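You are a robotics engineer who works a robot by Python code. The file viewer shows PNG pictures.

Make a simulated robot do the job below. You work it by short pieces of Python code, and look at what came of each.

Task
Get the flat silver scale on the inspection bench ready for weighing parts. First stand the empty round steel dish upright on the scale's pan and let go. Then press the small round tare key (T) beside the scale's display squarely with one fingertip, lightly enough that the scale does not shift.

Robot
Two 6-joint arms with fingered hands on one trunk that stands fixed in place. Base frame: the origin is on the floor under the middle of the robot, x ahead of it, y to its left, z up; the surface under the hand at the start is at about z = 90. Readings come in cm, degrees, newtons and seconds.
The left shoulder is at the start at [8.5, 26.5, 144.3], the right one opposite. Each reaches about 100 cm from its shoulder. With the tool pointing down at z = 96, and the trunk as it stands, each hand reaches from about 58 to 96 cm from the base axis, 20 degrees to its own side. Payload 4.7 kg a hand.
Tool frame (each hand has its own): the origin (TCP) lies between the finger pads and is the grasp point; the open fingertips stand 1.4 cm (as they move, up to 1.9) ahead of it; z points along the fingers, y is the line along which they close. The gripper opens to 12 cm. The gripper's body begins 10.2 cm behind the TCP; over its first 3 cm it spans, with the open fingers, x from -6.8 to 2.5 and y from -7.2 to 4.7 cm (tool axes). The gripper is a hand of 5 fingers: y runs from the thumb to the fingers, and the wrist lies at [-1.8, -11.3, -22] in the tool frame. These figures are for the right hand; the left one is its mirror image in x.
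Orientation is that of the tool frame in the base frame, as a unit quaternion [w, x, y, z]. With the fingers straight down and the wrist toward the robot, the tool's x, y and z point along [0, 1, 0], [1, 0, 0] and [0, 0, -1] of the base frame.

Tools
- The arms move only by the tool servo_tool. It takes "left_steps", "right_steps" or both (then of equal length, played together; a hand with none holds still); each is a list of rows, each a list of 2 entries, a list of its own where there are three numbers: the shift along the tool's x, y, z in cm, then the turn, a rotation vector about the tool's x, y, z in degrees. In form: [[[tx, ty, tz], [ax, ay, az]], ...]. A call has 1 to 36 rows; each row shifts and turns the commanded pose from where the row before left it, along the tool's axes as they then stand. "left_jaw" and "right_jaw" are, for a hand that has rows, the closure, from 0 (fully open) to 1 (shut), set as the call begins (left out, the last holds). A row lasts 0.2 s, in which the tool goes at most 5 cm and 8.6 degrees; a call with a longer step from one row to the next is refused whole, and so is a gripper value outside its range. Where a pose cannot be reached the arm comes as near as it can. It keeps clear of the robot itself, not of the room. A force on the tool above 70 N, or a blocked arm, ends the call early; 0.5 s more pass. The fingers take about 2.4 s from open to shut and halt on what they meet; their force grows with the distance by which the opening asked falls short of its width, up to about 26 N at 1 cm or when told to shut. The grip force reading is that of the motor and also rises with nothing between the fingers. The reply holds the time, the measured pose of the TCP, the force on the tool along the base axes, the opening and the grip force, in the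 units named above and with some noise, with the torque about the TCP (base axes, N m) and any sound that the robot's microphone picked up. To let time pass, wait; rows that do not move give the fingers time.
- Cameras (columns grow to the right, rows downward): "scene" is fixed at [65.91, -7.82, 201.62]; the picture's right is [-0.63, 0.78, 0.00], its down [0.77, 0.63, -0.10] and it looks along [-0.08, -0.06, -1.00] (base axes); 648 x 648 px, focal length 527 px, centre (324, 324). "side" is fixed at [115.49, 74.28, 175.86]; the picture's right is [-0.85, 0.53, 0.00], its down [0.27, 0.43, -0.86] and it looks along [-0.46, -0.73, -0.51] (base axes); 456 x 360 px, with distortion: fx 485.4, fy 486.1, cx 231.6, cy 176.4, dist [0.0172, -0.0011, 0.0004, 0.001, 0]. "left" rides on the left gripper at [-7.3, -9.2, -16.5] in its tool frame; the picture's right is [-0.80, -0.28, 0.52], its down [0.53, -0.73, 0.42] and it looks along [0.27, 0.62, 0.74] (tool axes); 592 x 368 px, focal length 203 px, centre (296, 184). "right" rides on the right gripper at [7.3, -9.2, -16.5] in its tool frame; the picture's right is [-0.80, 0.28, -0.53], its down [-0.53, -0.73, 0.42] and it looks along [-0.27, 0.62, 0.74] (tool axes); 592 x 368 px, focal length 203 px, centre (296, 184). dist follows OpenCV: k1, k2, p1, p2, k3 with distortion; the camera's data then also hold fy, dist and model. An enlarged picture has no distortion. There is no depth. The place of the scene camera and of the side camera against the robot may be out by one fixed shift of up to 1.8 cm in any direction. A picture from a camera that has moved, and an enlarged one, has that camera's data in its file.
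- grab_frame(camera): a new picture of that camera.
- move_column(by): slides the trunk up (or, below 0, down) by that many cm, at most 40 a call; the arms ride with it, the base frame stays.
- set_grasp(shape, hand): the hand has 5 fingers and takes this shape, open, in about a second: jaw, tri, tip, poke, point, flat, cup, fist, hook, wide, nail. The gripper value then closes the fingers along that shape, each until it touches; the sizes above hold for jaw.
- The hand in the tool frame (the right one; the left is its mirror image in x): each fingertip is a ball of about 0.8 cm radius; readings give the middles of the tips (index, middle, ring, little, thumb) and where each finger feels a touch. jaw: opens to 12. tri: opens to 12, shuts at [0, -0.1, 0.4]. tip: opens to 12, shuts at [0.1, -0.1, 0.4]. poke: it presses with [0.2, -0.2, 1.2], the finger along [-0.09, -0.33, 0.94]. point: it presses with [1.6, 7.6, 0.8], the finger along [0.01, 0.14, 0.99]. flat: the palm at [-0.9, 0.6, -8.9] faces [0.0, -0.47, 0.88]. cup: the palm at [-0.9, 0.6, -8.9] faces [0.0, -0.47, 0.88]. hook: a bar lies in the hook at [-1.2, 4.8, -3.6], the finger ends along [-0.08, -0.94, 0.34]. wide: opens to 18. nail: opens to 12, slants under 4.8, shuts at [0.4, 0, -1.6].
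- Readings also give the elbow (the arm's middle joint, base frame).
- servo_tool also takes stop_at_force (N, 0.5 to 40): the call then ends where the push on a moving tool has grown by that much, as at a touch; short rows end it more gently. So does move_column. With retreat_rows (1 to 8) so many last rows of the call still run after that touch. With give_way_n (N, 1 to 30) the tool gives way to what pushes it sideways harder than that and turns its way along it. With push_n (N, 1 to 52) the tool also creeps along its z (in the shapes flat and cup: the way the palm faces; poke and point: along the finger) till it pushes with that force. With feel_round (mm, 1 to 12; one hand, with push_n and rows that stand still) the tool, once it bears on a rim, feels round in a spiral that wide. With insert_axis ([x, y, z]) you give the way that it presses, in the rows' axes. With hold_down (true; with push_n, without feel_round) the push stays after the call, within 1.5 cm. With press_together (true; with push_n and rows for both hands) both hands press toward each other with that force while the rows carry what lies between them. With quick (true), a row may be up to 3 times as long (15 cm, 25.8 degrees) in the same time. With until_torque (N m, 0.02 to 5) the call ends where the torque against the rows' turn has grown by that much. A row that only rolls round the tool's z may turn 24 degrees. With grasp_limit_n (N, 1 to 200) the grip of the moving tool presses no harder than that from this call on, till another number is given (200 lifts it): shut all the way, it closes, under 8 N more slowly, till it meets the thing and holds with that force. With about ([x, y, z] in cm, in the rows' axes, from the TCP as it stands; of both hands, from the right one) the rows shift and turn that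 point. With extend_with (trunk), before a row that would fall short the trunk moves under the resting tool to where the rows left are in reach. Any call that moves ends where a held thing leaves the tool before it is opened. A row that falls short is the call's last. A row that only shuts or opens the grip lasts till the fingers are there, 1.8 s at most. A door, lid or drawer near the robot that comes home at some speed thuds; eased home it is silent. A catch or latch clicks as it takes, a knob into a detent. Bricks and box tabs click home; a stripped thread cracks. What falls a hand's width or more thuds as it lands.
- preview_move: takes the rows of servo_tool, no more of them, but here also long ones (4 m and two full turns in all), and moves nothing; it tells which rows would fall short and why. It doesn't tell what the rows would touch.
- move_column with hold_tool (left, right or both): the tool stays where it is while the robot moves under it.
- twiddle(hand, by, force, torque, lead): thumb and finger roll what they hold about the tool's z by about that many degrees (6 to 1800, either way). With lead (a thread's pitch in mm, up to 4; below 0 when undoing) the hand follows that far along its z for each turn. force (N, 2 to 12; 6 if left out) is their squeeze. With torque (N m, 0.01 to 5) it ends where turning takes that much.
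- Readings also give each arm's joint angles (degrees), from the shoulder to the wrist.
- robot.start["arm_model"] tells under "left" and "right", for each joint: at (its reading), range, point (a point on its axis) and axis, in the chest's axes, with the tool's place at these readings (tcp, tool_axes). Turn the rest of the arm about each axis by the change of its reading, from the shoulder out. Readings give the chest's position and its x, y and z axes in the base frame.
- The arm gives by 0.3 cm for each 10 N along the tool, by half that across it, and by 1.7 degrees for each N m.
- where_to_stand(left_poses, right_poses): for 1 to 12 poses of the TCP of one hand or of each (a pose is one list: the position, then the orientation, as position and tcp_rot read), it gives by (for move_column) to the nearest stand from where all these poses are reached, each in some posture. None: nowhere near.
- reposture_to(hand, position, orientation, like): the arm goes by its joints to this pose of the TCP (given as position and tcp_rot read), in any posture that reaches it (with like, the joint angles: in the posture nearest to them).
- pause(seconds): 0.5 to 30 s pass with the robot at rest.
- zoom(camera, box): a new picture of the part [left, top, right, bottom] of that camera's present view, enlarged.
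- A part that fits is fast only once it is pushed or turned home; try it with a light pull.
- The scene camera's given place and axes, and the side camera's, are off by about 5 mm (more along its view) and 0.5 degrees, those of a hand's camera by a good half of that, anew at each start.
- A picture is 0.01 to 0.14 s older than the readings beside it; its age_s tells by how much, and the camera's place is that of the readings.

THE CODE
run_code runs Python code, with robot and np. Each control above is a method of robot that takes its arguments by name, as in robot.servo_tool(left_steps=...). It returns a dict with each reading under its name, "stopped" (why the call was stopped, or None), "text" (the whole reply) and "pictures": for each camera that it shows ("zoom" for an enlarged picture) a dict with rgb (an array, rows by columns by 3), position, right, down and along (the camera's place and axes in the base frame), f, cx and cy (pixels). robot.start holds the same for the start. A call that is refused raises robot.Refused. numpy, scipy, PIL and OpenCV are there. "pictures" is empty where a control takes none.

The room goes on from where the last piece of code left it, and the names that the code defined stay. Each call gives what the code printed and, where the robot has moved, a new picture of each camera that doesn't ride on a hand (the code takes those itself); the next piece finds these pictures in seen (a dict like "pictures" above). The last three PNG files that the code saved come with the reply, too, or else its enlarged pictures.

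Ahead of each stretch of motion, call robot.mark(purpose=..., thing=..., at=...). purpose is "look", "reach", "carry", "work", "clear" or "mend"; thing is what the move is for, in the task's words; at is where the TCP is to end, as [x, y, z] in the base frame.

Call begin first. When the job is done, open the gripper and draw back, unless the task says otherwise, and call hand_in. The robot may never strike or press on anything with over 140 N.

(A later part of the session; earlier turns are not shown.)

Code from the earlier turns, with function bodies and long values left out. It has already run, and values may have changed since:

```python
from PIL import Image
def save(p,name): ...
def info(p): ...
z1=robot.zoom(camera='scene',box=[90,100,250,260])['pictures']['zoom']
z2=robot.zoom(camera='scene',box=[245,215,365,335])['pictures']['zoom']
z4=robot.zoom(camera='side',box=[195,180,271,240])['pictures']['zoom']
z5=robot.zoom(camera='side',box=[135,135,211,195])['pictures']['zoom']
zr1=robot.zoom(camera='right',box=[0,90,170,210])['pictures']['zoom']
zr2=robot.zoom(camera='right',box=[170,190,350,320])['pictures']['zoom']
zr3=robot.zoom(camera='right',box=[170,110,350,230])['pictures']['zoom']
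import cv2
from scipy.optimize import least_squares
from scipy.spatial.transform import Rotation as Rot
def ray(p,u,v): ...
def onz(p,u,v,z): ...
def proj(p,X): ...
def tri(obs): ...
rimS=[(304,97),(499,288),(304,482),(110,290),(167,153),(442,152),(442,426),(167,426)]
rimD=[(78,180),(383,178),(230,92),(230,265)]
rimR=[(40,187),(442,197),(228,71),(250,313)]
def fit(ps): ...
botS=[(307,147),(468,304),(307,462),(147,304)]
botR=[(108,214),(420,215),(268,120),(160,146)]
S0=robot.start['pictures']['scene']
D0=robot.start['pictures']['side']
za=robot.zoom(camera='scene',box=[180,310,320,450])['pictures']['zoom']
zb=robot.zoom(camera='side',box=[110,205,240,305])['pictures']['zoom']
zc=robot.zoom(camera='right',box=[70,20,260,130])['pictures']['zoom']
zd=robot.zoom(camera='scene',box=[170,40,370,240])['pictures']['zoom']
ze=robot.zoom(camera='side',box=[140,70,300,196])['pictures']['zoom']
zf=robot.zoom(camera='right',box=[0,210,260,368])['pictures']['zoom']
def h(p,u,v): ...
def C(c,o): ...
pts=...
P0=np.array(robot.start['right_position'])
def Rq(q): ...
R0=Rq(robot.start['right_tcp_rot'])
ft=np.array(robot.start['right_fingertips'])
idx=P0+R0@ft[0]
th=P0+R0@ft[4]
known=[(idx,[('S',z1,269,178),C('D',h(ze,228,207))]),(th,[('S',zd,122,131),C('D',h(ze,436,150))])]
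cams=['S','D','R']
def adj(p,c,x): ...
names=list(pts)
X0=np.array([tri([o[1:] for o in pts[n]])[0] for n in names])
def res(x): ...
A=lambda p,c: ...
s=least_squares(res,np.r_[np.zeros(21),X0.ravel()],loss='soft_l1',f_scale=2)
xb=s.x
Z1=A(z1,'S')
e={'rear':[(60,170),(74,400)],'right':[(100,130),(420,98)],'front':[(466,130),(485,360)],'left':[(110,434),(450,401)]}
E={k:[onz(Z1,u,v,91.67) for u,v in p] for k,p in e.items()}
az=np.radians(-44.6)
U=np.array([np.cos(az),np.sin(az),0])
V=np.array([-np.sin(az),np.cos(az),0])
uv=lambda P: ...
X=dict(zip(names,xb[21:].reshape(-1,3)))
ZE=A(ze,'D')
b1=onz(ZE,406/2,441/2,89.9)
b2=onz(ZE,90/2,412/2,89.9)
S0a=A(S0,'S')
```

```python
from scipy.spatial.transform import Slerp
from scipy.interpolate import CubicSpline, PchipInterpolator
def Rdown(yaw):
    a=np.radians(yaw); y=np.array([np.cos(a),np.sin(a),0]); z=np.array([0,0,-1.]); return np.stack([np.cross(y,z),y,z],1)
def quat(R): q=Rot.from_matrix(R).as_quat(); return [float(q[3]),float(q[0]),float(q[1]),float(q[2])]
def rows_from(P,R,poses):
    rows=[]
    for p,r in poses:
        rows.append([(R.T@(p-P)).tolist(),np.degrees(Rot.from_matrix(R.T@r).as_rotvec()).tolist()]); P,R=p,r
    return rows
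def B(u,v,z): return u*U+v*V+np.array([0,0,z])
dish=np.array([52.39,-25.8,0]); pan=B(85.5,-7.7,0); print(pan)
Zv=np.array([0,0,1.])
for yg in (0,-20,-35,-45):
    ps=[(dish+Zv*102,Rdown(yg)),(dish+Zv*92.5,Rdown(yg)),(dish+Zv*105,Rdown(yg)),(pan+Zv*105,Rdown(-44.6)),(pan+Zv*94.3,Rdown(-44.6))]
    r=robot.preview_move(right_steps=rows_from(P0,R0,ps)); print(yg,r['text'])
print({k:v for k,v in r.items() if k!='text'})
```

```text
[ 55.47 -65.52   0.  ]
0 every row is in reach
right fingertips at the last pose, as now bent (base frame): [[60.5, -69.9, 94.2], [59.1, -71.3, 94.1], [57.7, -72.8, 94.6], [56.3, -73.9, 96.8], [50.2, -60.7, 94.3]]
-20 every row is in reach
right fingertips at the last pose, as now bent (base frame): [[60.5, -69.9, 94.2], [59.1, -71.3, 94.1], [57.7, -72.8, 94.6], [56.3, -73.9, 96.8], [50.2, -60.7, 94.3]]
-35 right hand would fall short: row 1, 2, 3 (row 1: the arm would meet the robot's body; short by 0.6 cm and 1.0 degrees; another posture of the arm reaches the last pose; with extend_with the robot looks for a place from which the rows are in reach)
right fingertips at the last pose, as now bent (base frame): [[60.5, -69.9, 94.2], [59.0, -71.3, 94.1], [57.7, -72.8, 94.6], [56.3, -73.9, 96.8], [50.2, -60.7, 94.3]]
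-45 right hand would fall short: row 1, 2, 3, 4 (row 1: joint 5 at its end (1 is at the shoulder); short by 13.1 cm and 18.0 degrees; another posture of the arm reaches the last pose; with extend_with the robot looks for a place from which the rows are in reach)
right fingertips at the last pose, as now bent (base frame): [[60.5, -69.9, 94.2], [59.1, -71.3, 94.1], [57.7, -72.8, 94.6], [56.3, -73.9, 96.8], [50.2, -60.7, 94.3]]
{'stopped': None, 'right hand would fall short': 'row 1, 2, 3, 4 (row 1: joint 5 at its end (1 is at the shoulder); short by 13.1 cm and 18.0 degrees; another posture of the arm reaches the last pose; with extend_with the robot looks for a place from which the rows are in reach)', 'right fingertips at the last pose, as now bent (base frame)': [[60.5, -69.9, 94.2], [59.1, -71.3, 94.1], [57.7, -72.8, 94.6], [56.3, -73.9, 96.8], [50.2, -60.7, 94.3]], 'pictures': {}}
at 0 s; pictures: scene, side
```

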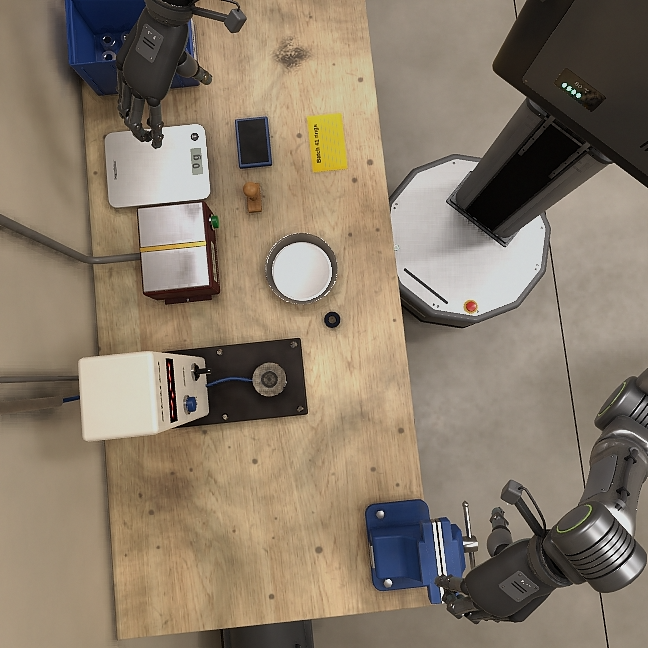

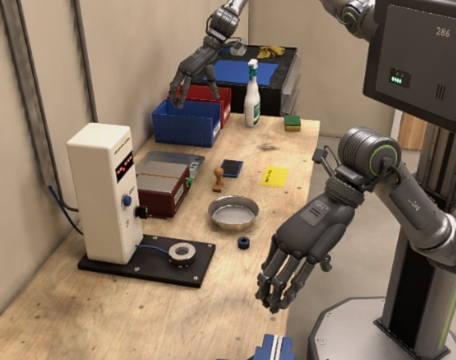

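```python
def state(r): return np.array(r['right_position'],float),Rq(r['right_tcp_rot'])
def show(r):
    print('\n'.join(l for l in r['text'].split('\n') if not l.startswith('left_')))
def bez(ctrl,t):
    c=[np.array(x,float) for x in ctrl]
    while len(c)>1: c=[(1-t)*a+t*b for a,b in zip(c[:-1],c[1:])]
    return c[0]
def ease(n):
    t=np.arange(1,n+1)/n; return 0.5*t+0.5*(0.5-0.5*np.cos(np.pi*t))
def path(ctrl,Ra,Rb,n,r0=0,r1=1):
    tt=np.linspace(0,1,400); P=np.array([bez(ctrl,t) for t in tt]); L=np.r_[0,np.cumsum(np.linalg.norm(np.diff(P,axis=0),axis=1))]; L/=L[-1]
    sl=Slerp([0,1],Rot.from_matrix([Ra,Rb])); out=[]
    for s_ in ease(n):
        p=np.array([np.interp(s_,L,P[:,i]) for i in range(3)]); w=np.clip((s_-r0)/(r1-r0),0,1)
        out.append((p,sl(w).as_matrix()))
    return out
Rg=Rdown(-10); G=dish+0.7*Rg[:,0]
pre=G+Zv*100.5
robot.mark(purpose='reach',thing='empty round steel dish',at=pre.tolist())
r=robot.set_grasp(shape='wide',hand='right'); show(r)
Pc,Rc=state(r)
ps=path([Pc,G+Zv*114,pre],Rc,Rg,12,0,0.85)
rows=rows_from(Pc,Rc,ps); print(max(np.linalg.norm(a) for a,b in rows))
pv=robot.preview_move(right_steps=rows); print(pv['text'])
if 'every row is in reach' in pv['text']:
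    r=robot.servo_tool(right_steps=rows,right_jaw=0.0); show(r); Pc,Rc=ps[-1]
    r1=robot.grab_frame(camera='right')['pictures']['right']; Image.fromarray(r1['rgb']).resize((1184,736),Image.LANCZOS).save('r1.png')
    y1=robot.zoom(camera='side',box=[170,140,300,243])['pictures']['zoom']; Image.fromarray(y1['rgb']).resize((912,720),Image.LANCZOS).save('y1.png')
    y2=robot.zoom(camera='scene',box=[225,185,385,345])['pictures']['zoom']; save(y2,'y2.png')
```

```text
clock: 0.9
right_position: [47.24, -54.65, 117.16]
right_tcp_rot: [-0.001, 0.707, 0.708, -0.001]
right_ft_force: [1.2, 0.6, 0.2]
right_torque: [-0.01, -0.03, 0.0]
right_finger_gap: 17.87
right_grip_force: 0.2
right_shape: wide
right_fingertips: [[0.72, 9.69, -1.82], [-1.34, 9.62, -1.78], [-3.33, 9.55, -1.89], [-5.4, 8.99, -4.19], [0.1, -9.95, -1.87]]
right_joint angles: [-23.7, 107.2, 0.0, 124.1, 58.1, -32.5, 54.2]
right_elbow: [8.96, -67.8, 155.36]
trunk travel left (down, up): [-91.4, 2.6]
chest position: [0.62, -0.21, 143.72]
chest axes: [[1.0, -0.0001, -0.0035], [0.0001, 1.0, 0.0015], [0.0035, -0.0015, 1.0]]
3.9690485628408454
right hand would fall short: row 8 (row 8: joint 5 at its end (1 is at the shoulder); short by 2.8 cm and 1.0 degrees; another posture of the arm reaches the last pose; with extend_with the robot looks for a place from which the rows are in reach)
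right fingertips at the last pose, as now bent (base frame): [[61.9, -26.1, 102.7], [61.5, -28.1, 102.6], [61.0, -30.0, 102.8], [60.1, -32.0, 105.1], [42.5, -23.3, 102.7]]
at 1 s; pictures: scene, side
```

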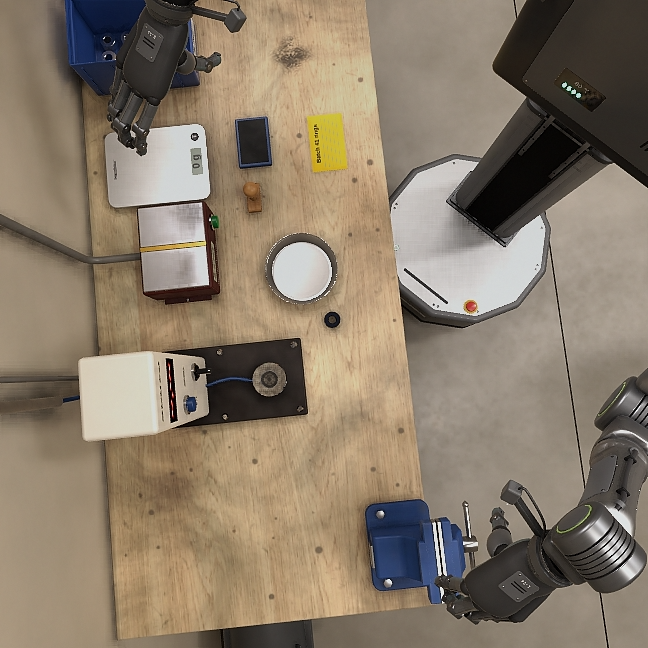

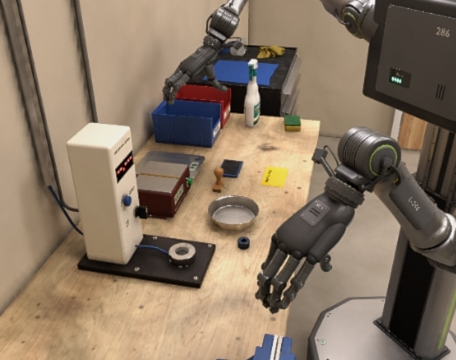

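```python
am=robot.start['arm_model']['right']
CH=np.array(robot.start['chest position']); CA=np.array(robot.start['chest axes']).T
at=np.array(am['at']); PT=np.array(am['point']); AX=np.array(am['axis']); RG=np.array(am['range'])
def fk(q,ch=None):
    ch=CH if ch is None else ch
    R=np.eye(3);t=np.zeros(3);js=[]
    for i in range(7):
        js.append(ch+CA@(R@PT[i]+t))
        if i==2: continue
        a=AX[i]/np.linalg.norm(AX[i]); Ri=Rot.from_rotvec(a*np.radians(q[i]-at[i])).as_matrix()
        t=R@(PT[i]-Ri@PT[i])+t; R=R@Ri
    return ch+CA@(R@np.array(am['tcp'])+t), CA@R@np.array(am['tool_axes']).T, np.array(js)
print(fk(r['right_joint angles'])[:2])
def ik(P,R,q0,ch=None):
    I=[0,1,3,4,5,6]
    def f(x):
        q=np.zeros(7);q[I]=x;p,rr,_=fk(q,ch)
        return np.r_[p-P,30*Rot.from_matrix(rr@R.T).as_rotvec()]
    s=least_squares(f,np.clip(np.array(q0)[I],RG[I,0]+.01,RG[I,1]-.01),bounds=(RG[I,0],RG[I,1]));q=np.zeros(7);q[I]=s.x
    return q,np.linalg.norm(s.fun)
def trace(ps,q,ch=None):
    for p,rr in ps:
        q,e=ik(p,rr,q,ch); print(p.round(1),q.round(0),round(e,2),'elbow',fk(q,ch)[2][3].round(0))
    return q
q0=np.array(r['right_joint angles'])
trace(ps,q0)
w1=robot.zoom(camera='side',box=[150,25,260,112])['pictures']['zoom']; Image.fromarray(w1['rgb']).resize((912,720),Image.LANCZOS).save('w1.png')
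w2=robot.zoom(camera='scene',box=[90,10,250,170])['pictures']['zoom']; save(w2,'w2.png')
```

```text
(array([ 46.92, -54.46, 117.61]), array([[-0.,  1., -0.],
       [ 1.,  0.,  0.],
       [ 0., -0., -1.]]))
[ 47.6 -52.8 117. ] [-11.  92.   0. 126.  60. -51.  45.] 0.0 elbow [  8. -69. 145.]
[ 48.  -50.4 116.6] [ -5.  84.   0. 129.  57. -63.  45.] 0.0 elbow [  9. -69. 139.]
[ 48.5 -47.4 116.2] [  2.  74.   0. 132.  54. -75.  45.] 0.0 elbow [ 11. -68. 132.]
[ 49.1 -44.1 115.5] [  7.  63.   0. 135.  49. -88.  44.] 0.0 elbow [ 14. -65. 125.]
[ 49.8 -40.4 114.6] [  12.   52.    0.  137.   42. -100.   42.] 0.0 elbow [ 18. -60. 119.]
[ 50.4 -36.7 113.4] [  15.   39.    0.  138.   33. -109.   37.] 0.0 elbow [ 21. -53. 113.]
[ 51.1 -33.1 111.8] [  16.   27.    0.  138.   21. -115.   29.] 0.02 elbow [ 23. -46. 108.]
[ 51.6 -30.  109.7] [  16.   17.    0.  137.    9. -115.   21.] 0.27 elbow [ 22. -38. 105.]
[ 52.1 -27.5 107.3] [  14.    8.    0.  135.   -0. -113.   14.] 0.0 elbow [ 21. -32. 103.]
[ 52.4 -25.9 104.7] [  11.    2.    0.  132.   -6. -107.   10.] 0.0 elbow [ 19. -28. 103.]
[ 52.5 -25.3 102.4] [   9.   -0.    0.  130.   -8. -102.    9.] 0.0 elbow [ 17. -26. 102.]
[ 52.5 -25.1 100.5] [  7.  -1.   0. 128.  -8. -98.   8.] 0.0 elbow [ 16. -26. 102.]
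at 1 s; pictures: w1.png, w2.png
```

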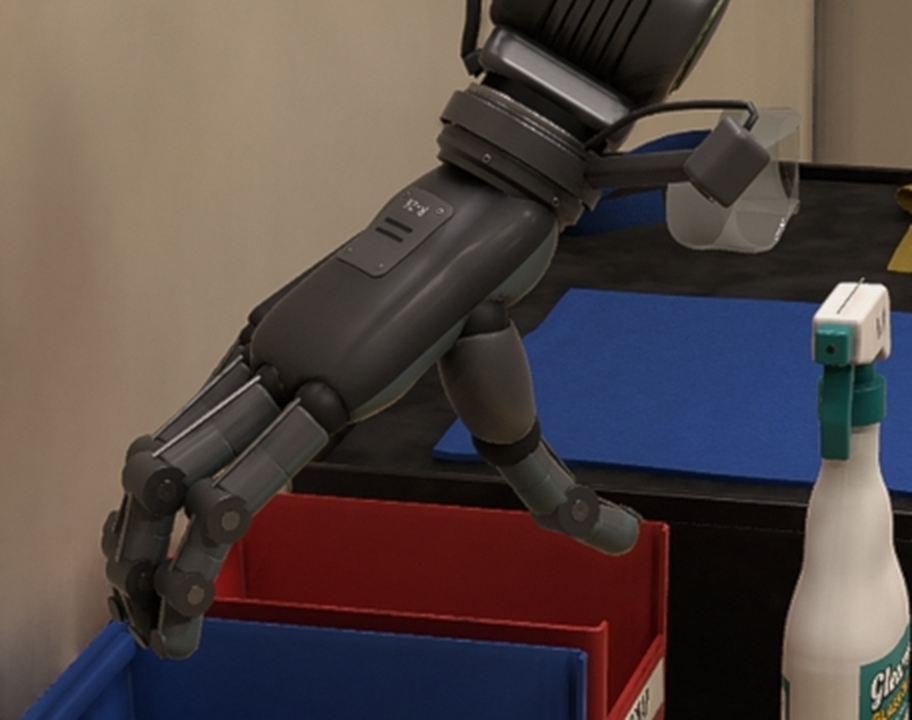

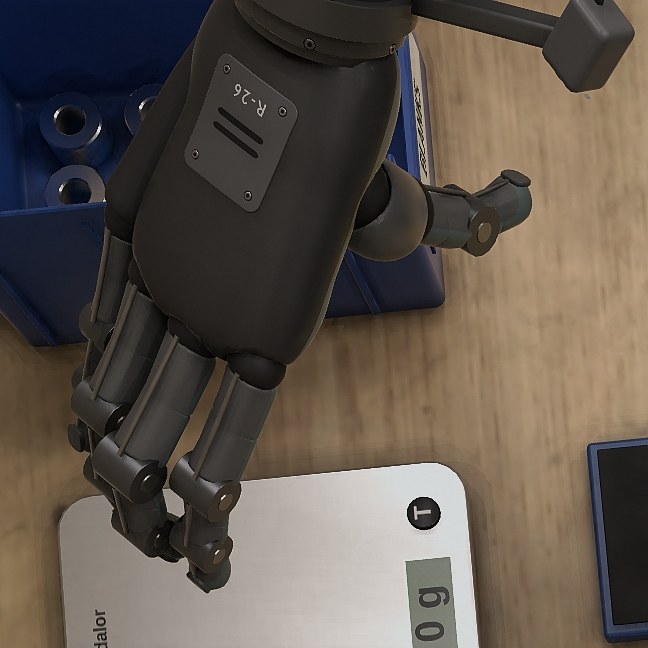

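```python
Pw,Rw=state(r)
def tl(P,R,obs): X_,e=tri(obs); return (R.T@(X_-P)).round(2),e
W1=A(w1,'D');W2=A(w2,'S');ZD=A(zd,'S')
print('wide thumb IP pin',tl(Pw,Rw,[h(W1,579,511),(W2,483,233)]))
print('wide thumb MCP',tl(Pw,Rw,[h(W1,506,443),(W2,425,213)]))
print('wide index DIP pin',tl(Pw,Rw,[h(W1,192,595),(W2,221,555)]))
print('wide index PIP pin',tl(Pw,Rw,[h(W1,230,521),(W2,227,501)]))
print('wide index MCP',tl(Pw,Rw,[h(W1,320,408),(W2,260,368)]))
print('jaw thumb IP pin',tl(P0,R0,[h(ZE,434,121),(ZD,116,124)]))
print('jaw thumb MCP',tl(P0,R0,[h(ZE,405,60),(ZD,88,100)]))
print('jaw index DIP pin',tl(P0,R0,[h(ZE,242,182),(Z1,288,155)]))
print('jaw index PIP pin',tl(P0,R0,[h(ZE,260,127),(Z1,285,108)]))
print('bottle',onz(ZE,637/2,308/2,89.9),uv(onz(ZE,637/2,308/2,89.9)))
bb=onz(ZE,637/2,308/2,89.9)
for z in (112,114,116,118): print(z,proj(W1,np.r_[bb[:2],z])*2)
```

```text
wide thumb IP pin (array([ 0.92, -7.64, -3.04]), [0.04, 0.04])
wide thumb MCP (array([ 0.02, -5.56, -5.88]), [0.51, 0.51])
wide index DIP pin (array([ 1.5 ,  9.03, -3.37]), [0.17, 0.17])
wide index PIP pin (array([ 1.79,  7.54, -5.99]), [0.1, 0.1])
wide index MCP (array([ 1.37,  3.44, -9.34]), [0.11, 0.11])
jaw thumb IP pin (array([ 0.96, -6.17, -1.87]), [0.07, 0.07])
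jaw thumb MCP (array([ 1.06, -4.78, -5.71]), [0.45, 0.45])
jaw index DIP pin (array([ 1.33,  6.01, -1.  ]), [0.17, 0.17])
jaw index PIP pin (array([ 1.71,  5.04, -4.06]), [0.09, 0.09])
bottle [  9.02 -79.5   89.9 ] [ 62.25 -50.27  89.9 ]
112 [[851.9  393.82]]
114 [[852.74 352.95]]
116 [[853.59 311.64]]
118 [[854.44 269.89]]
at 1 s; pictures: none, as the robot has not moved
```

```python
def Rt(yaw,tilt):
    R=Rdown(yaw); a=np.radians(tilt); f=R[:,1]
    z=np.cos(a)*R[:,2]+np.sin(a)*f; y=np.cos(a)*f+np.sin(a)*Zv
    return np.stack([np.cross(y,z),y,z],1)
def fw(yaw): a=np.radians(yaw); return np.array([np.cos(a),np.sin(a),0])
for yaw in (0,10,20,30):
    Rg=Rt(yaw,27); G=dish-6.92*fw(yaw)+Zv*92.85
    print('yaw',yaw)
    ps=path([Pw,G+Zv*15,G+Zv*5],Rw,Rg,6,0,0.9)+[(G,Rg),(G+Zv*10,Rg)]
    Rp=Rt(-35,27); Pp=pan-6.92*fw(-35)+Zv*94.65
    ps+= [((G+Pp)/2+Zv*10,Rt((yaw-35)/2,27)),(Pp+Zv*9,Rp),(Pp,Rp)]
    trace(ps,q0)
    print(robot.preview_move(right_steps=rows_from(Pw,Rw,ps))['text'].split('\n')[0])
```

```text
yaw 0
[ 47.  -50.6 115.8] [-12.  88.   0. 131.  51. -52.  50.] 0.0 elbow [  7. -69. 142.]
[ 46.6 -44.7 113.6] [ -7.  70.   0. 139.  39. -68.  48.] 0.0 elbow [  7. -67. 129.]
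[ 46.2 -37.8 110.4] [ -6.  45.   0. 144.  24. -78.  34.] 0.8 elbow [  6. -57. 113.]
[ 45.8 -31.3 106.5] [-11.  18.   0. 144.  10. -73.  13.] 0.91 elbow [  2. -40. 103.]
[ 45.5 -27.  101.9] [-19.  -0.   0. 140.   6. -58.  -5.] 0.0 elbow [ -4. -26. 102.]
[ 45.5 -25.8  97.8] [-22.  -5.   0. 133.   8. -49. -11.] 0.0 elbow [ -6. -23. 103.]
[ 45.5 -25.8  92.8] [-24.  -5.   0. 125.  10. -40. -14.] 0.0 elbow [ -7. -23. 103.]
[ 45.5 -25.8 102.8] [-19.  -4.   0. 141.   6. -59.  -8.] 0.0 elbow [ -3. -24. 102.]
[ 47.6 -43.7 103.8] [-16.  29.   0. 136.  -5. -61.  37.] 0.0 elbow [ -2. -47. 107.]
[ 49.8 -61.5 103.6] [-15.  51.   0. 120.  -7. -61.  67.] 0.0 elbow [  1. -60. 117.]
[ 49.8 -61.5  94.6] [-15.  40.   0. 109. -15. -49.  64.] 0.0 elbow [ -0. -54. 111.]
right hand would fall short: row 3, 4, 5 (row 3: joint 3 at its end (1 is at the shoulder); short by 3.4 cm and 3.0 degrees; another posture of the arm reaches the last pose; with extend_with the robot looks for a place from which the rows are in reach)
yaw 10
[ 47.  -50.8 115.8] [-13.  90.   0. 130.  52. -49.  49.] 0.0 elbow [  7. -69. 143.]
[ 46.7 -45.  113.5] [ -9.  73.   0. 137.  42. -62.  46.] 0.0 elbow [  6. -67. 131.]
[ 46.3 -38.4 110.4] [ -8.  50.   0. 143.  30. -71.  34.] 0.0 elbow [  5. -60. 116.]
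[ 45.9 -32.2 106.4] [-12.  28.   0. 143.  20. -69.  14.] 0.0 elbow [  1. -46. 106.]
[ 45.6 -28.1 101.8] [-18.  12.   0. 138.  19. -56.  -4.] 0.0 elbow [ -4. -35. 103.]
[ 45.6 -27.   97.8] [-20.   7.   0. 132.  21. -49. -12.] 0.0 elbow [ -5. -32. 103.]
[ 45.6 -27.   92.8] [-22.   6.   0. 124.  24. -41. -19.] 0.0 elbow [ -6. -30. 103.]
[ 45.6 -27.  102.8] [-18.  10.   0. 140.  18. -58.  -6.] 0.0 elbow [ -3. -34. 103.]
[ 47.7 -44.3 103.8] [-17.  35.   0. 134.   0. -56.  38.] 0.0 elbow [ -3. -51. 110.]
[ 49.8 -61.5 103.6] [-15.  51.   0. 120.  -7. -61.  67.] 0.0 elbow [  1. -60. 117.]
[ 49.8 -61.5  94.6] [-15.  40.   0. 109. -15. -49.  64.] 0.0 elbow [ -0. -54. 111.]
right hand would fall short: row 4 (row 4: joint 3 at its end (1 is at the shoulder); short by 6.2 cm and 5.0 degrees; another posture of the arm reaches the last pose; with extend_with the robot looks for a place from which the rows are in reach)
yaw 20
[ 47.  -50.9 115.8] [-14.  90.   0. 129.  54. -47.  47.] 0.0 elbow [  7. -69. 144.]
[ 46.8 -45.3 113.5] [-10.  75.   0. 135.  45. -56.  43.] 0.0 elbow [  6. -68. 133.]
[ 46.4 -38.9 110.3] [ -9.  56.   0. 140.  36. -62.  31.] 0.0 elbow [  4. -62. 120.]
[ 46.1 -33.  106.3] [-12.  36.   0. 140.  31. -60.  12.] 0.0 elbow [  1. -52. 110.]
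[ 45.9 -29.2 101.7] [-17.  23.   0. 134.  33. -51.  -8.] 0.0 elbow [ -3. -43. 105.]
[ 45.9 -28.2  97.8] [-19.  18.   0. 129.  35. -47. -17.] 0.0 elbow [ -4. -39. 104.]
[ 45.9 -28.2  92.8] [-20.  15.   0. 121.  40. -41. -27.] 0.0 elbow [ -5. -37. 104.]
[ 45.9 -28.2 102.8] [-16.  22.   0. 136.  32. -54.  -7.] 0.0 elbow [ -2. -42. 105.]
[ 47.8 -44.9 103.8] [-18.  40.   0. 132.   6. -50.  38.] 0.0 elbow [ -3. -54. 112.]
[ 49.8 -61.5 103.6] [-15.  51.   0. 120.  -7. -61.  67.] 0.0 elbow [  1. -60. 117.]
[ 49.8 -61.5  94.6] [-15.  40.   0. 109. -15. -49.  64.] 0.0 elbow [ -0. -54. 111.]
every row is in reach
yaw 30
[ 47.1 -51.  115.8] [-15.  91.   0. 128.  55. -45.  45.] 0.0 elbow [  7. -69. 144.]
[ 46.9 -45.6 113.5] [-11.  77.   0. 133.  48. -51.  39.] 0.0 elbow [  6. -68. 134.]
[ 46.7 -39.4 110.2] [-10.  60.   0. 136.  43. -55.  25.] 0.0 elbow [  4. -64. 122.]
[ 46.5 -33.8 106.2] [-12.  43.   0. 135.  43. -53.   6.] 0.0 elbow [  2. -56. 113.]
[ 46.4 -30.2 101.6] [-15.  32.   0. 129.  49. -47. -16.] 0.0 elbow [ -1. -49. 108.]
[ 46.4 -29.3  97.8] [-16.  26.   0. 125.  52. -46. -26.] 0.0 elbow [ -2. -45. 106.]
[ 46.4 -29.3  92.8] [-17.  22.   0. 117.  56. -42. -38.] 0.0 elbow [ -3. -43. 105.]
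[ 46.4 -29.3 102.8] [-14.  31.   0. 131.  48. -49. -15.] 0.0 elbow [ -0. -49. 108.]
[ 48.1 -45.4 103.8] [-19.  45.   0. 130.  11. -44.  36.] 0.0 elbow [ -3. -56. 115.]
[ 49.8 -61.5 103.6] [-15.  51.   0. 120.  -7. -61.  67.] 0.0 elbow [  1. -60. 117.]
[ 49.8 -61.5  94.6] [-15.  40.   0. 109. -15. -49.  64.] 0.0 elbow [ -0. -54. 111.]
every row is in reach
at 1 s; pictures: scene, side
```

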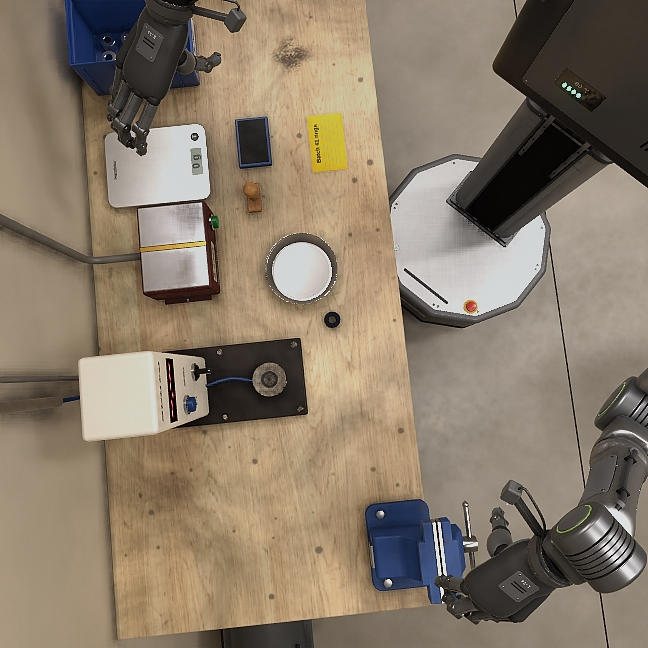

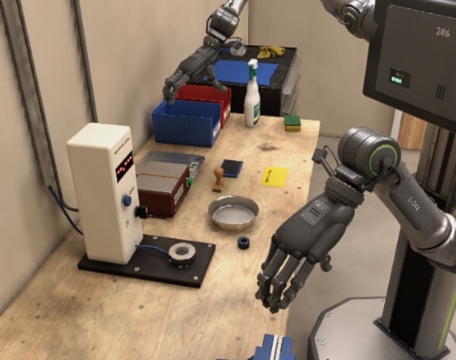

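```python
YG,TILT=20,27
Rg=Rt(YG,TILT); G=dish-6.92*fw(YG)+0.3*Rg[:,0]+Zv*92.9
pre=G-5.5*Rg[:,2]
Pc,Rc=Pw,Rw
ps=path([Pc,np.array([47,-40,113.]),G-12*Rg[:,2],pre],Rc,Rg,13,0,0.9)
rows=rows_from(Pc,Rc,ps); print(max(np.linalg.norm(a) for a,b in rows),max(np.linalg.norm(b) for a,b in rows))
trace(ps,q0)
pv=robot.preview_move(right_steps=rows); print(pv['text'])
def big(p,name,k=2): Image.fromarray(p['rgb']).resize((p['rgb'].shape[1]*k,p['rgb'].shape[0]*k),Image.LANCZOS).save(name)
if 'every row is in reach' in pv['text']:
    robot.mark(purpose='reach',thing='empty round steel dish',at=G.tolist())
    r=robot.servo_tool(right_steps=rows,right_jaw=0.815); show(r); Pc,Rc=ps[-1]; print(Pc,quat(Rc))
    r1=robot.zoom(camera='right',box=[170,80,410,230])['pictures']['zoom']; big(r1,'r1.png')
    y1=robot.zoom(camera='side',box=[190,150,300,237])['pictures']['zoom']; big(y1,'y1.png')
    y2=robot.zoom(camera='scene',box=[245,195,365,315])['pictures']['zoom']; save(y2,'y2.png')
```

```text
3.357492655318294 3.682820725038007
[ 47.2 -53.2 116.7] [-16.  96.   0. 126.  58. -43.  47.] 0.0 elbow [  7. -69. 148.]
[ 47.1 -51.2 116.1] [-15.  92.   0. 129.  55. -46.  47.] 0.0 elbow [  7. -69. 145.]
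[ 46.8 -48.9 115.2] [-13.  86.   0. 132.  50. -50.  47.] 0.0 elbow [  6. -69. 141.]
[ 46.5 -46.3 114.1] [-12.  79.   0. 135.  46. -53.  45.] 0.0 elbow [  6. -69. 136.]
[ 46.  -43.6 112.7] [-12.  72.   0. 138.  41. -57.  42.] 0.0 elbow [  5. -67. 130.]
[ 45.3 -40.8 111.1] [-12.  63.   0. 140.  37. -59.  36.] 0.0 elbow [  4. -65. 124.]
[ 44.6 -38.1 109.2] [-13.  54.   0. 142.  33. -59.  29.] 0.0 elbow [  2. -61. 119.]
[ 43.9 -35.5 107.2] [-16.  45.   0. 142.  31. -58.  20.] 0.0 elbow [ -1. -57. 114.]
[ 43.3 -33.3 105.2] [-18.  37.   0. 141.  30. -55.  11.] 0.0 elbow [ -3. -52. 111.]
[ 42.9 -31.4 103.1] [-20.  30.   0. 138.  32. -51.   1.] 0.0 elbow [ -5. -48. 108.]
[ 42.7 -30.  101. ] [-22.  25.   0. 136.  35. -47.  -9.] 0.0 elbow [ -7. -44. 107.]
[ 42.9 -29.1  99.2] [-22.  21.   0. 133.  36. -46. -14.] 0.0 elbow [ -7. -42. 106.]
[ 43.4 -28.7  97.8] [-22.  19.   0. 131.  37. -45. -18.] 0.0 elbow [ -7. -40. 105.]
every row is in reach
right fingertips at the last pose, as now bent (base frame): [[50.2, -25.4, 104.2], [51.0, -27.3, 104.1], [51.4, -29.2, 104.2], [50.7, -31.7, 106.0], [34.0, -31.9, 95.3]]
clock: 4.8
right_position: [43.26, -28.8, 98.2]
right_tcp_rot: [0.135, 0.557, 0.797, 0.191]
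right_ft_force: [0.2, 0.6, 0.1]
right_torque: [-0.03, 0.02, 0.01]
right_finger_gap: 3.29
right_grip_force: 0.0
right_shape: wide
right_fingertips: [[0.67, 2.49, 0.56], [-1.3, 2.52, 0.39], [-3.34, 2.59, -0.01], [-5.08, 2.81, -1.43], [0.05, -2.73, 0.49]]
right_joint angles: [-22.6, 19.7, 0.0, 132.0, 36.4, -45.4, -16.9]
right_elbow: [-7.28, -40.56, 105.74]
right joints allow a turn about the tool's z of: [50.0, -120.0]
trunk travel left (down, up): [-91.4, 2.6]
chest position: [0.51, -0.11, 143.78]
chest axes: [[1.0, 0.0, -0.0029], [0.0, 1.0, 0.0003], [0.0029, -0.0003, 1.0]]
[ 43.44 -28.74  97.8 ] [0.13389875988314354, 0.5577284737566497, 0.7965188080988809, 0.1912272470323524]
at 5 s; pictures: scene, side, r1.png, y1.png, y2.png
```

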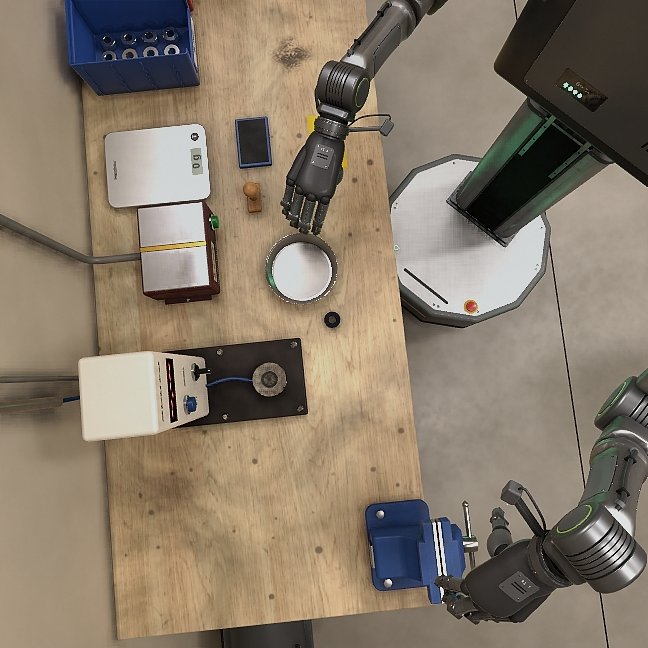

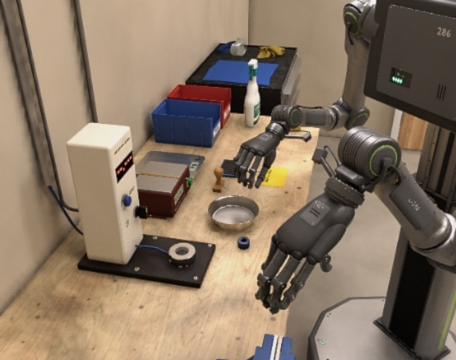

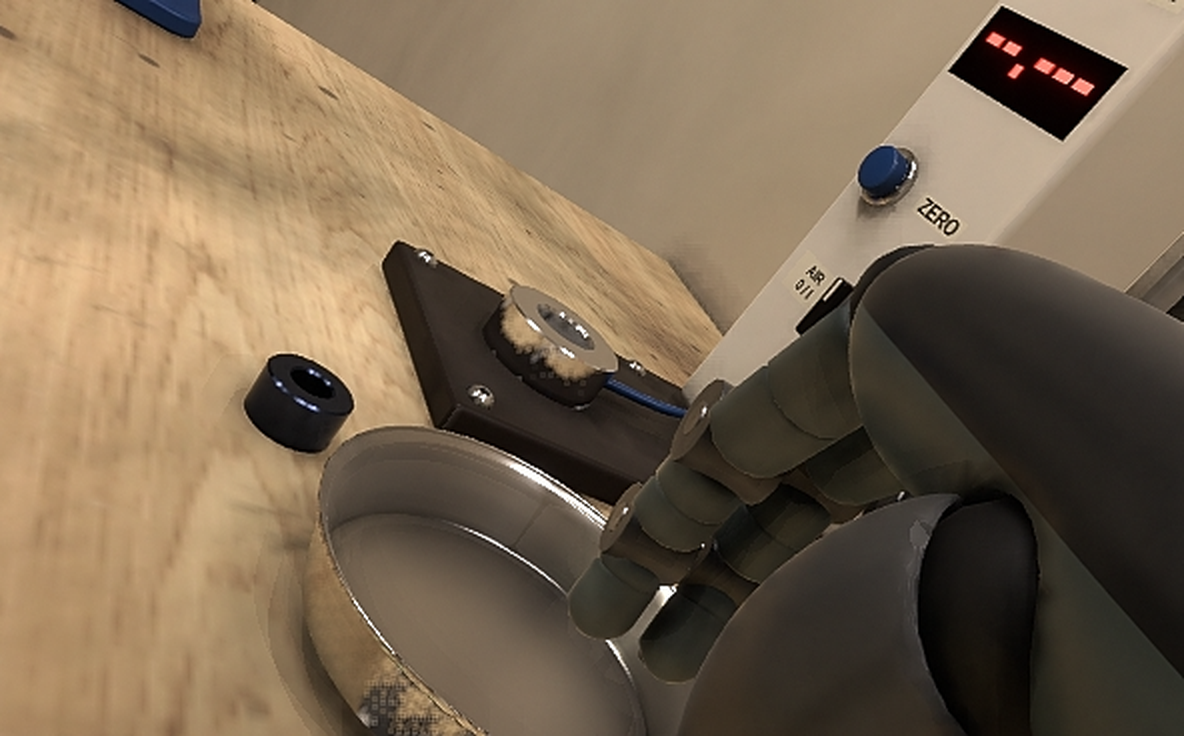

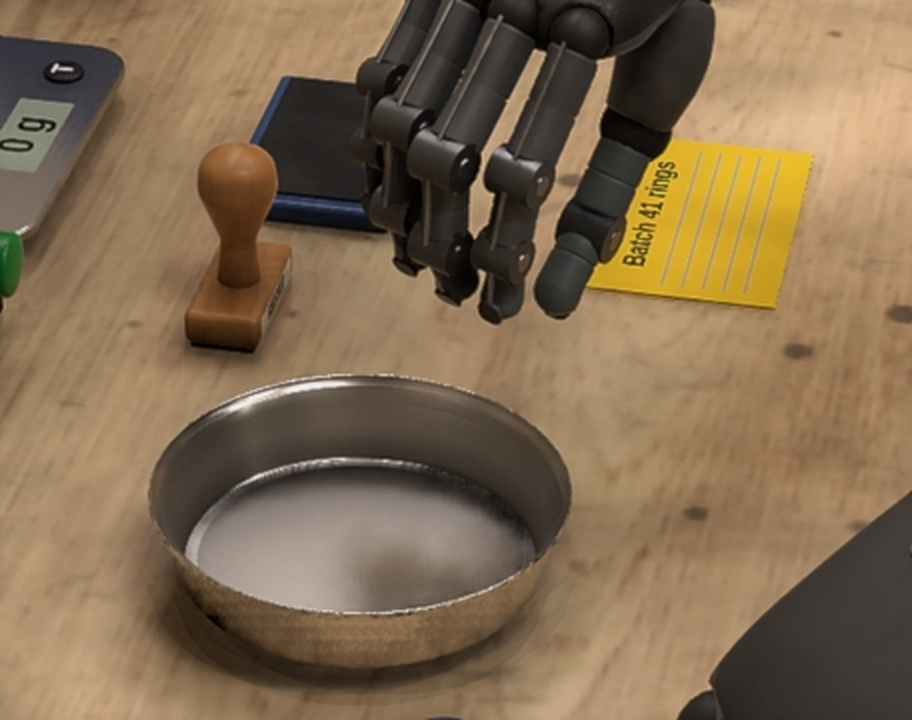

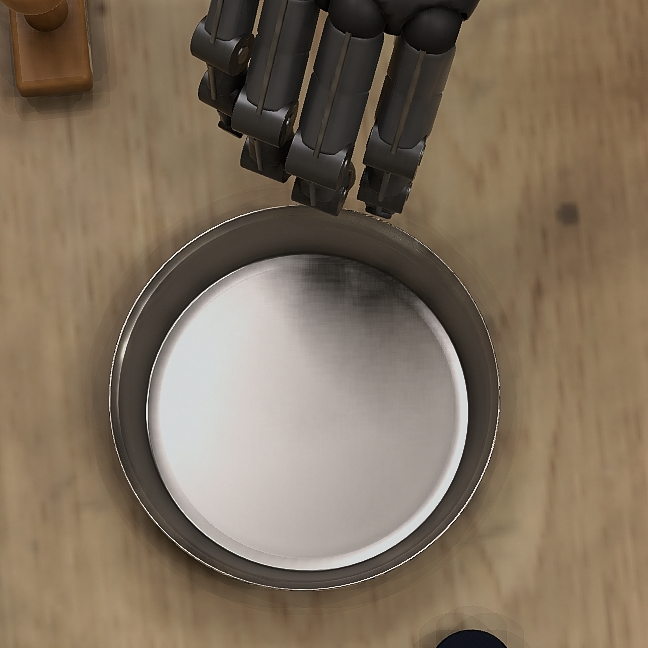

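```python
Pm,Rm=state(r); tips=Pm+np.array(r['right_fingertips'])@Rm.T
print(tips); print('side',proj(A(y1,'D'),tips)*2); print('scene',proj(A(y2,'S'),tips))
print(info(r1)); print('cam pred',Pm+Rm@np.array([7.3,-9.2,-16.5]))
def adjR(p,Rnow):
    t=Rnow@R0.T@xb[15:18]; rv=Rnow@R0.T@xb[18:21]; rr=Rot.from_rotvec(np.radians(rv)).as_matrix()
    q=dict(p); q['position']=np.array(p['position'])+t
    for k in('right','down','along'): q[k]=rr@np.array(p[k])
    return q
def overlay(p,q,sets,name,k=2):
    im=cv2.resize(np.ascontiguousarray(p['rgb']),None,fx=k,fy=k,interpolation=cv2.INTER_CUBIC)
    for Xs,col in sets:
        for u,v in proj(q,Xs): 
            if abs(u)<5000 and abs(v)<5000: cv2.circle(im,(int(round(u*k)),int(round(v*k))),3,col,-1)
    Image.fromarray(im).save(name)
aa=np.radians(np.arange(0,360,10)); circ=np.stack([np.cos(aa),np.sin(aa),0*aa],1)
rim=dish+7.42*circ+Zv*93.96
scr=np.array([X[n] for n in('s1','s2','s3')])
overlay(r1,adjR(r1,Rm),[(rim,(0,255,0)),(tips,(255,0,0)),(scr,(0,255,255))],'o1.png')
overlay(r1,r1,[(rim,(0,255,0)),(tips,(255,0,0)),(scr,(0,255,255))],'o2.png')
overlay(y1,A(y1,'D'),[(rim,(0,255,0)),(tips,(255,0,0))],'o3.png')
```

```text
[[ 45.35 -27.32  98.83]
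 [ 45.98 -29.19  99.  ]
 [ 46.57 -31.14  99.39]
 [ 46.74 -32.93 100.76]
 [ 41.17 -29.51  96.52]]
side [[502.06 296.69]
 [458.5  274.61]
 [415.18 246.18]
 [384.56 193.93]
 [561.12 291.4 ]]
scene [[387.34 197.25]
 [336.66 177.63]
 [284.37 153.91]
 [240.77 116.41]
 [413.29  92.24]]
{'position': array([ 25.98, -27.22, 108.69]), 'right': array([ 0.29, -0.75,  0.6 ]), 'down': array([-0.25, -0.66, -0.71]), 'along': array([ 0.93,  0.06, -0.37]), 'f': 498.9, 'cx': 310.7, 'cy': 255.1, 'age_s': 0.032}
cam pred [ 26.   -27.31 108.69]
at 5 s; pictures: o1.png, o2.png, o3.png
```

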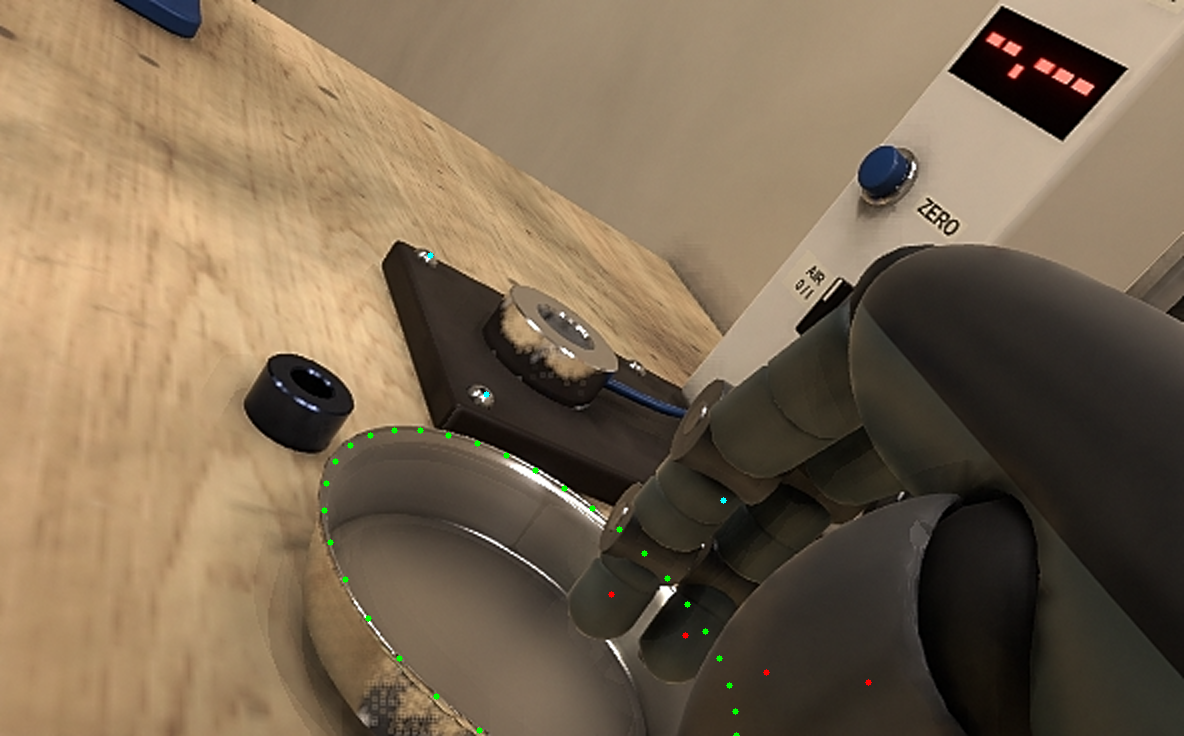

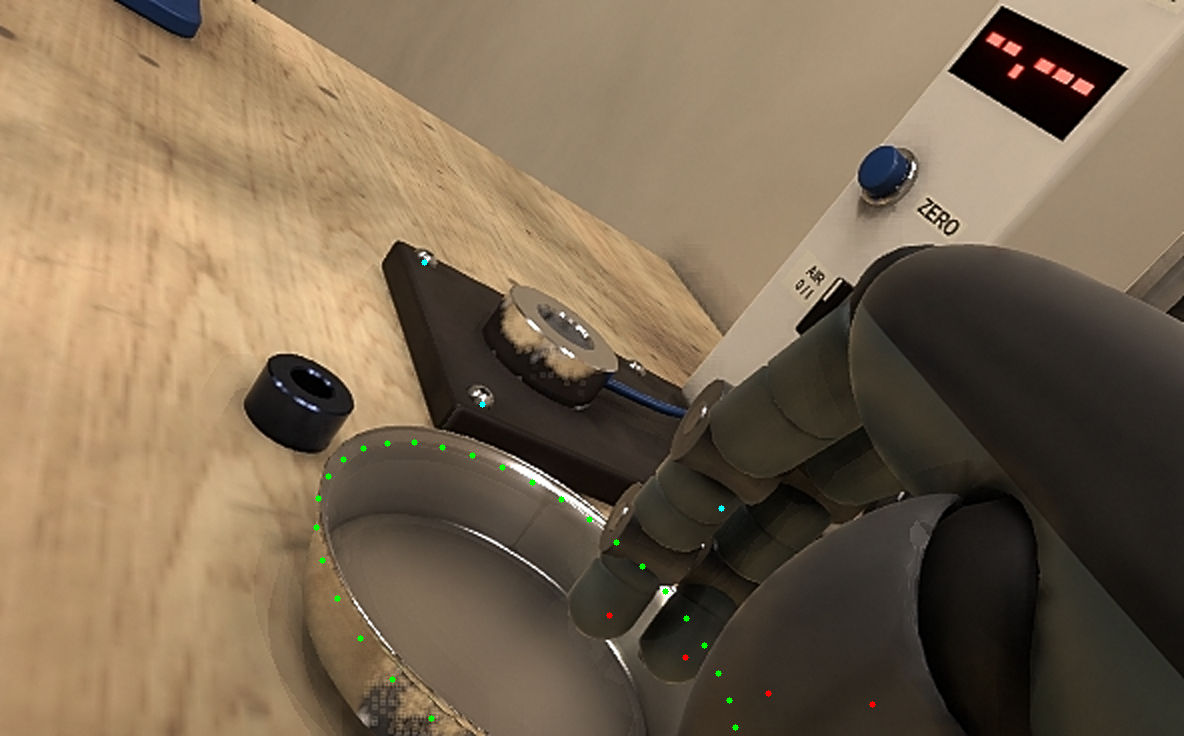

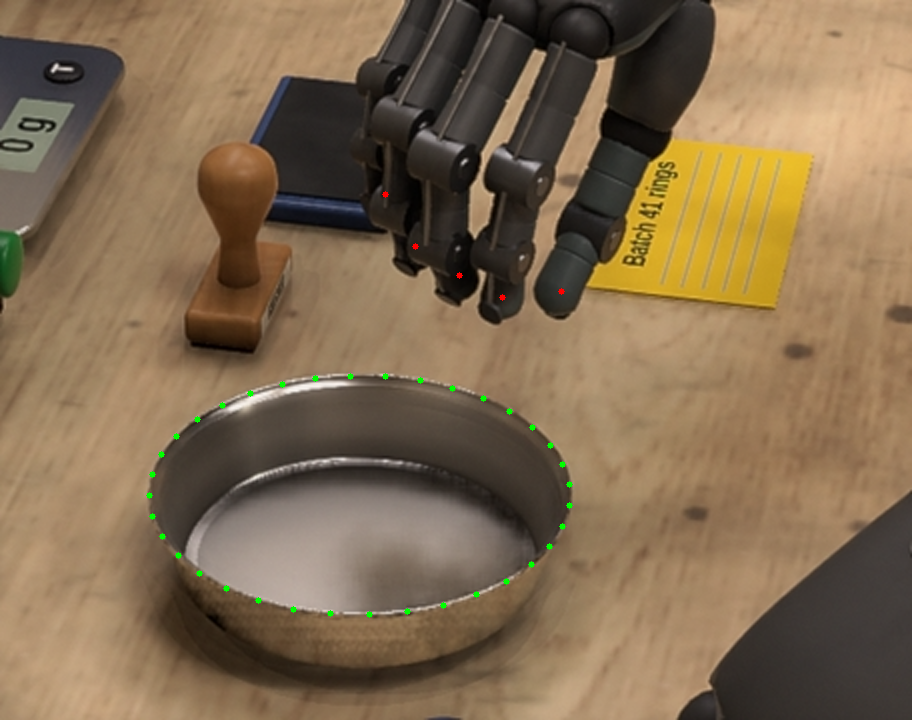

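```python
G=dish-6.90*fw(YG)+0.3*Rg[:,0]+Zv*92.75
Pc,Rc=state(r)
ps=path([Pc,G],Rc,Rg,6)
r=robot.servo_tool(right_steps=rows_from(Pc,Rc,ps),stop_at_force=6); show(r); print('aim',G)
Pm,Rm=state(r)
if r['stopped'] is None and np.linalg.norm(Pm-G)<0.6:
    robot.mark(purpose='reach',thing='empty round steel dish',at=G.tolist())
    r=robot.servo_tool(right_steps=[[[0,0,0],[0,0,0]]],right_jaw=1.0); show(r)
y1=robot.zoom(camera='side',box=[190,160,290,239])['pictures']['zoom']; big(y1,'y1.png')
y2=robot.zoom(camera='scene',box=[245,195,365,315])['pictures']['zoom']; save(y2,'y2.png')
r1=robot.grab_frame(camera='right')['pictures']['right']; big(r1,'r1.png')
```

```text
clock: 7.8
right_position: [45.74, -27.63, 92.79]
right_tcp_rot: [0.135, 0.557, 0.797, 0.191]
right_ft_force: [0.5, -0.2, 0.4]
right_torque: [-0.04, 0.0, -0.03]
right_finger_gap: 3.29
right_grip_force: 0.1
right_shape: wide
right_fingertips: [[0.67, 2.49, 0.56], [-1.3, 2.52, 0.39], [-3.34, 2.59, -0.01], [-5.08, 2.81, -1.43], [0.05, -2.73, 0.49]]
right_joint angles: [-20.3, 14.0, 0.0, 122.1, 39.5, -41.6, -27.6]
right_elbow: [-5.45, -36.48, 104.02]
right joints allow a turn about the tool's z of: [50.0, -120.0]
trunk travel left (down, up): [-91.4, 2.6]
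chest position: [0.53, -0.09, 143.78]
chest axes: [[1.0, 0.0, -0.003], [0.0, 1.0, 0.0001], [0.003, -0.0001, 1.0]]
aim [ 45.8  -27.88  92.75]
clock: 9.7
right_position: [45.73, -27.6, 92.76]
right_tcp_rot: [0.135, 0.557, 0.797, 0.191]
right_ft_force: [0.0, 2.2, 1.0]
right_mean force: [0.75, 0.52, 0.75]
right_torque: [0.0, 0.0, 0.08]
right_finger_gap: 0.01
right_grip_force: 25.7
right_shape: wide
right_fingertips: [[0.49, 0.91, 0.5], [-1.27, 0.85, 0.52], [-3.3, 1.66, -0.01], [-4.94, 0.55, -1.41], [-0.07, -0.6, 0.27]]
right_touch: [[0.41, 0.37, 0.4], [-1.44, 0.33, 0.37], [-3.49, 1.02, -0.06], -, [-0.09, 0.0, 0.45]]
right_joint angles: [-20.3, 13.9, 0.0, 122.1, 39.6, -41.6, -27.7]
right_elbow: [-5.45, -36.48, 104.02]
right joints allow a turn about the tool's z of: [50.0, -120.0]
trunk travel left (down, up): [-91.4, 2.6]
chest position: [0.53, -0.06, 143.77]
chest axes: [[1.0, 0.0, -0.003], [0.0, 1.0, -0.0001], [0.003, 0.0001, 1.0]]
at 10 s; pictures: scene, side, y1.png, y2.png, r1.png
```

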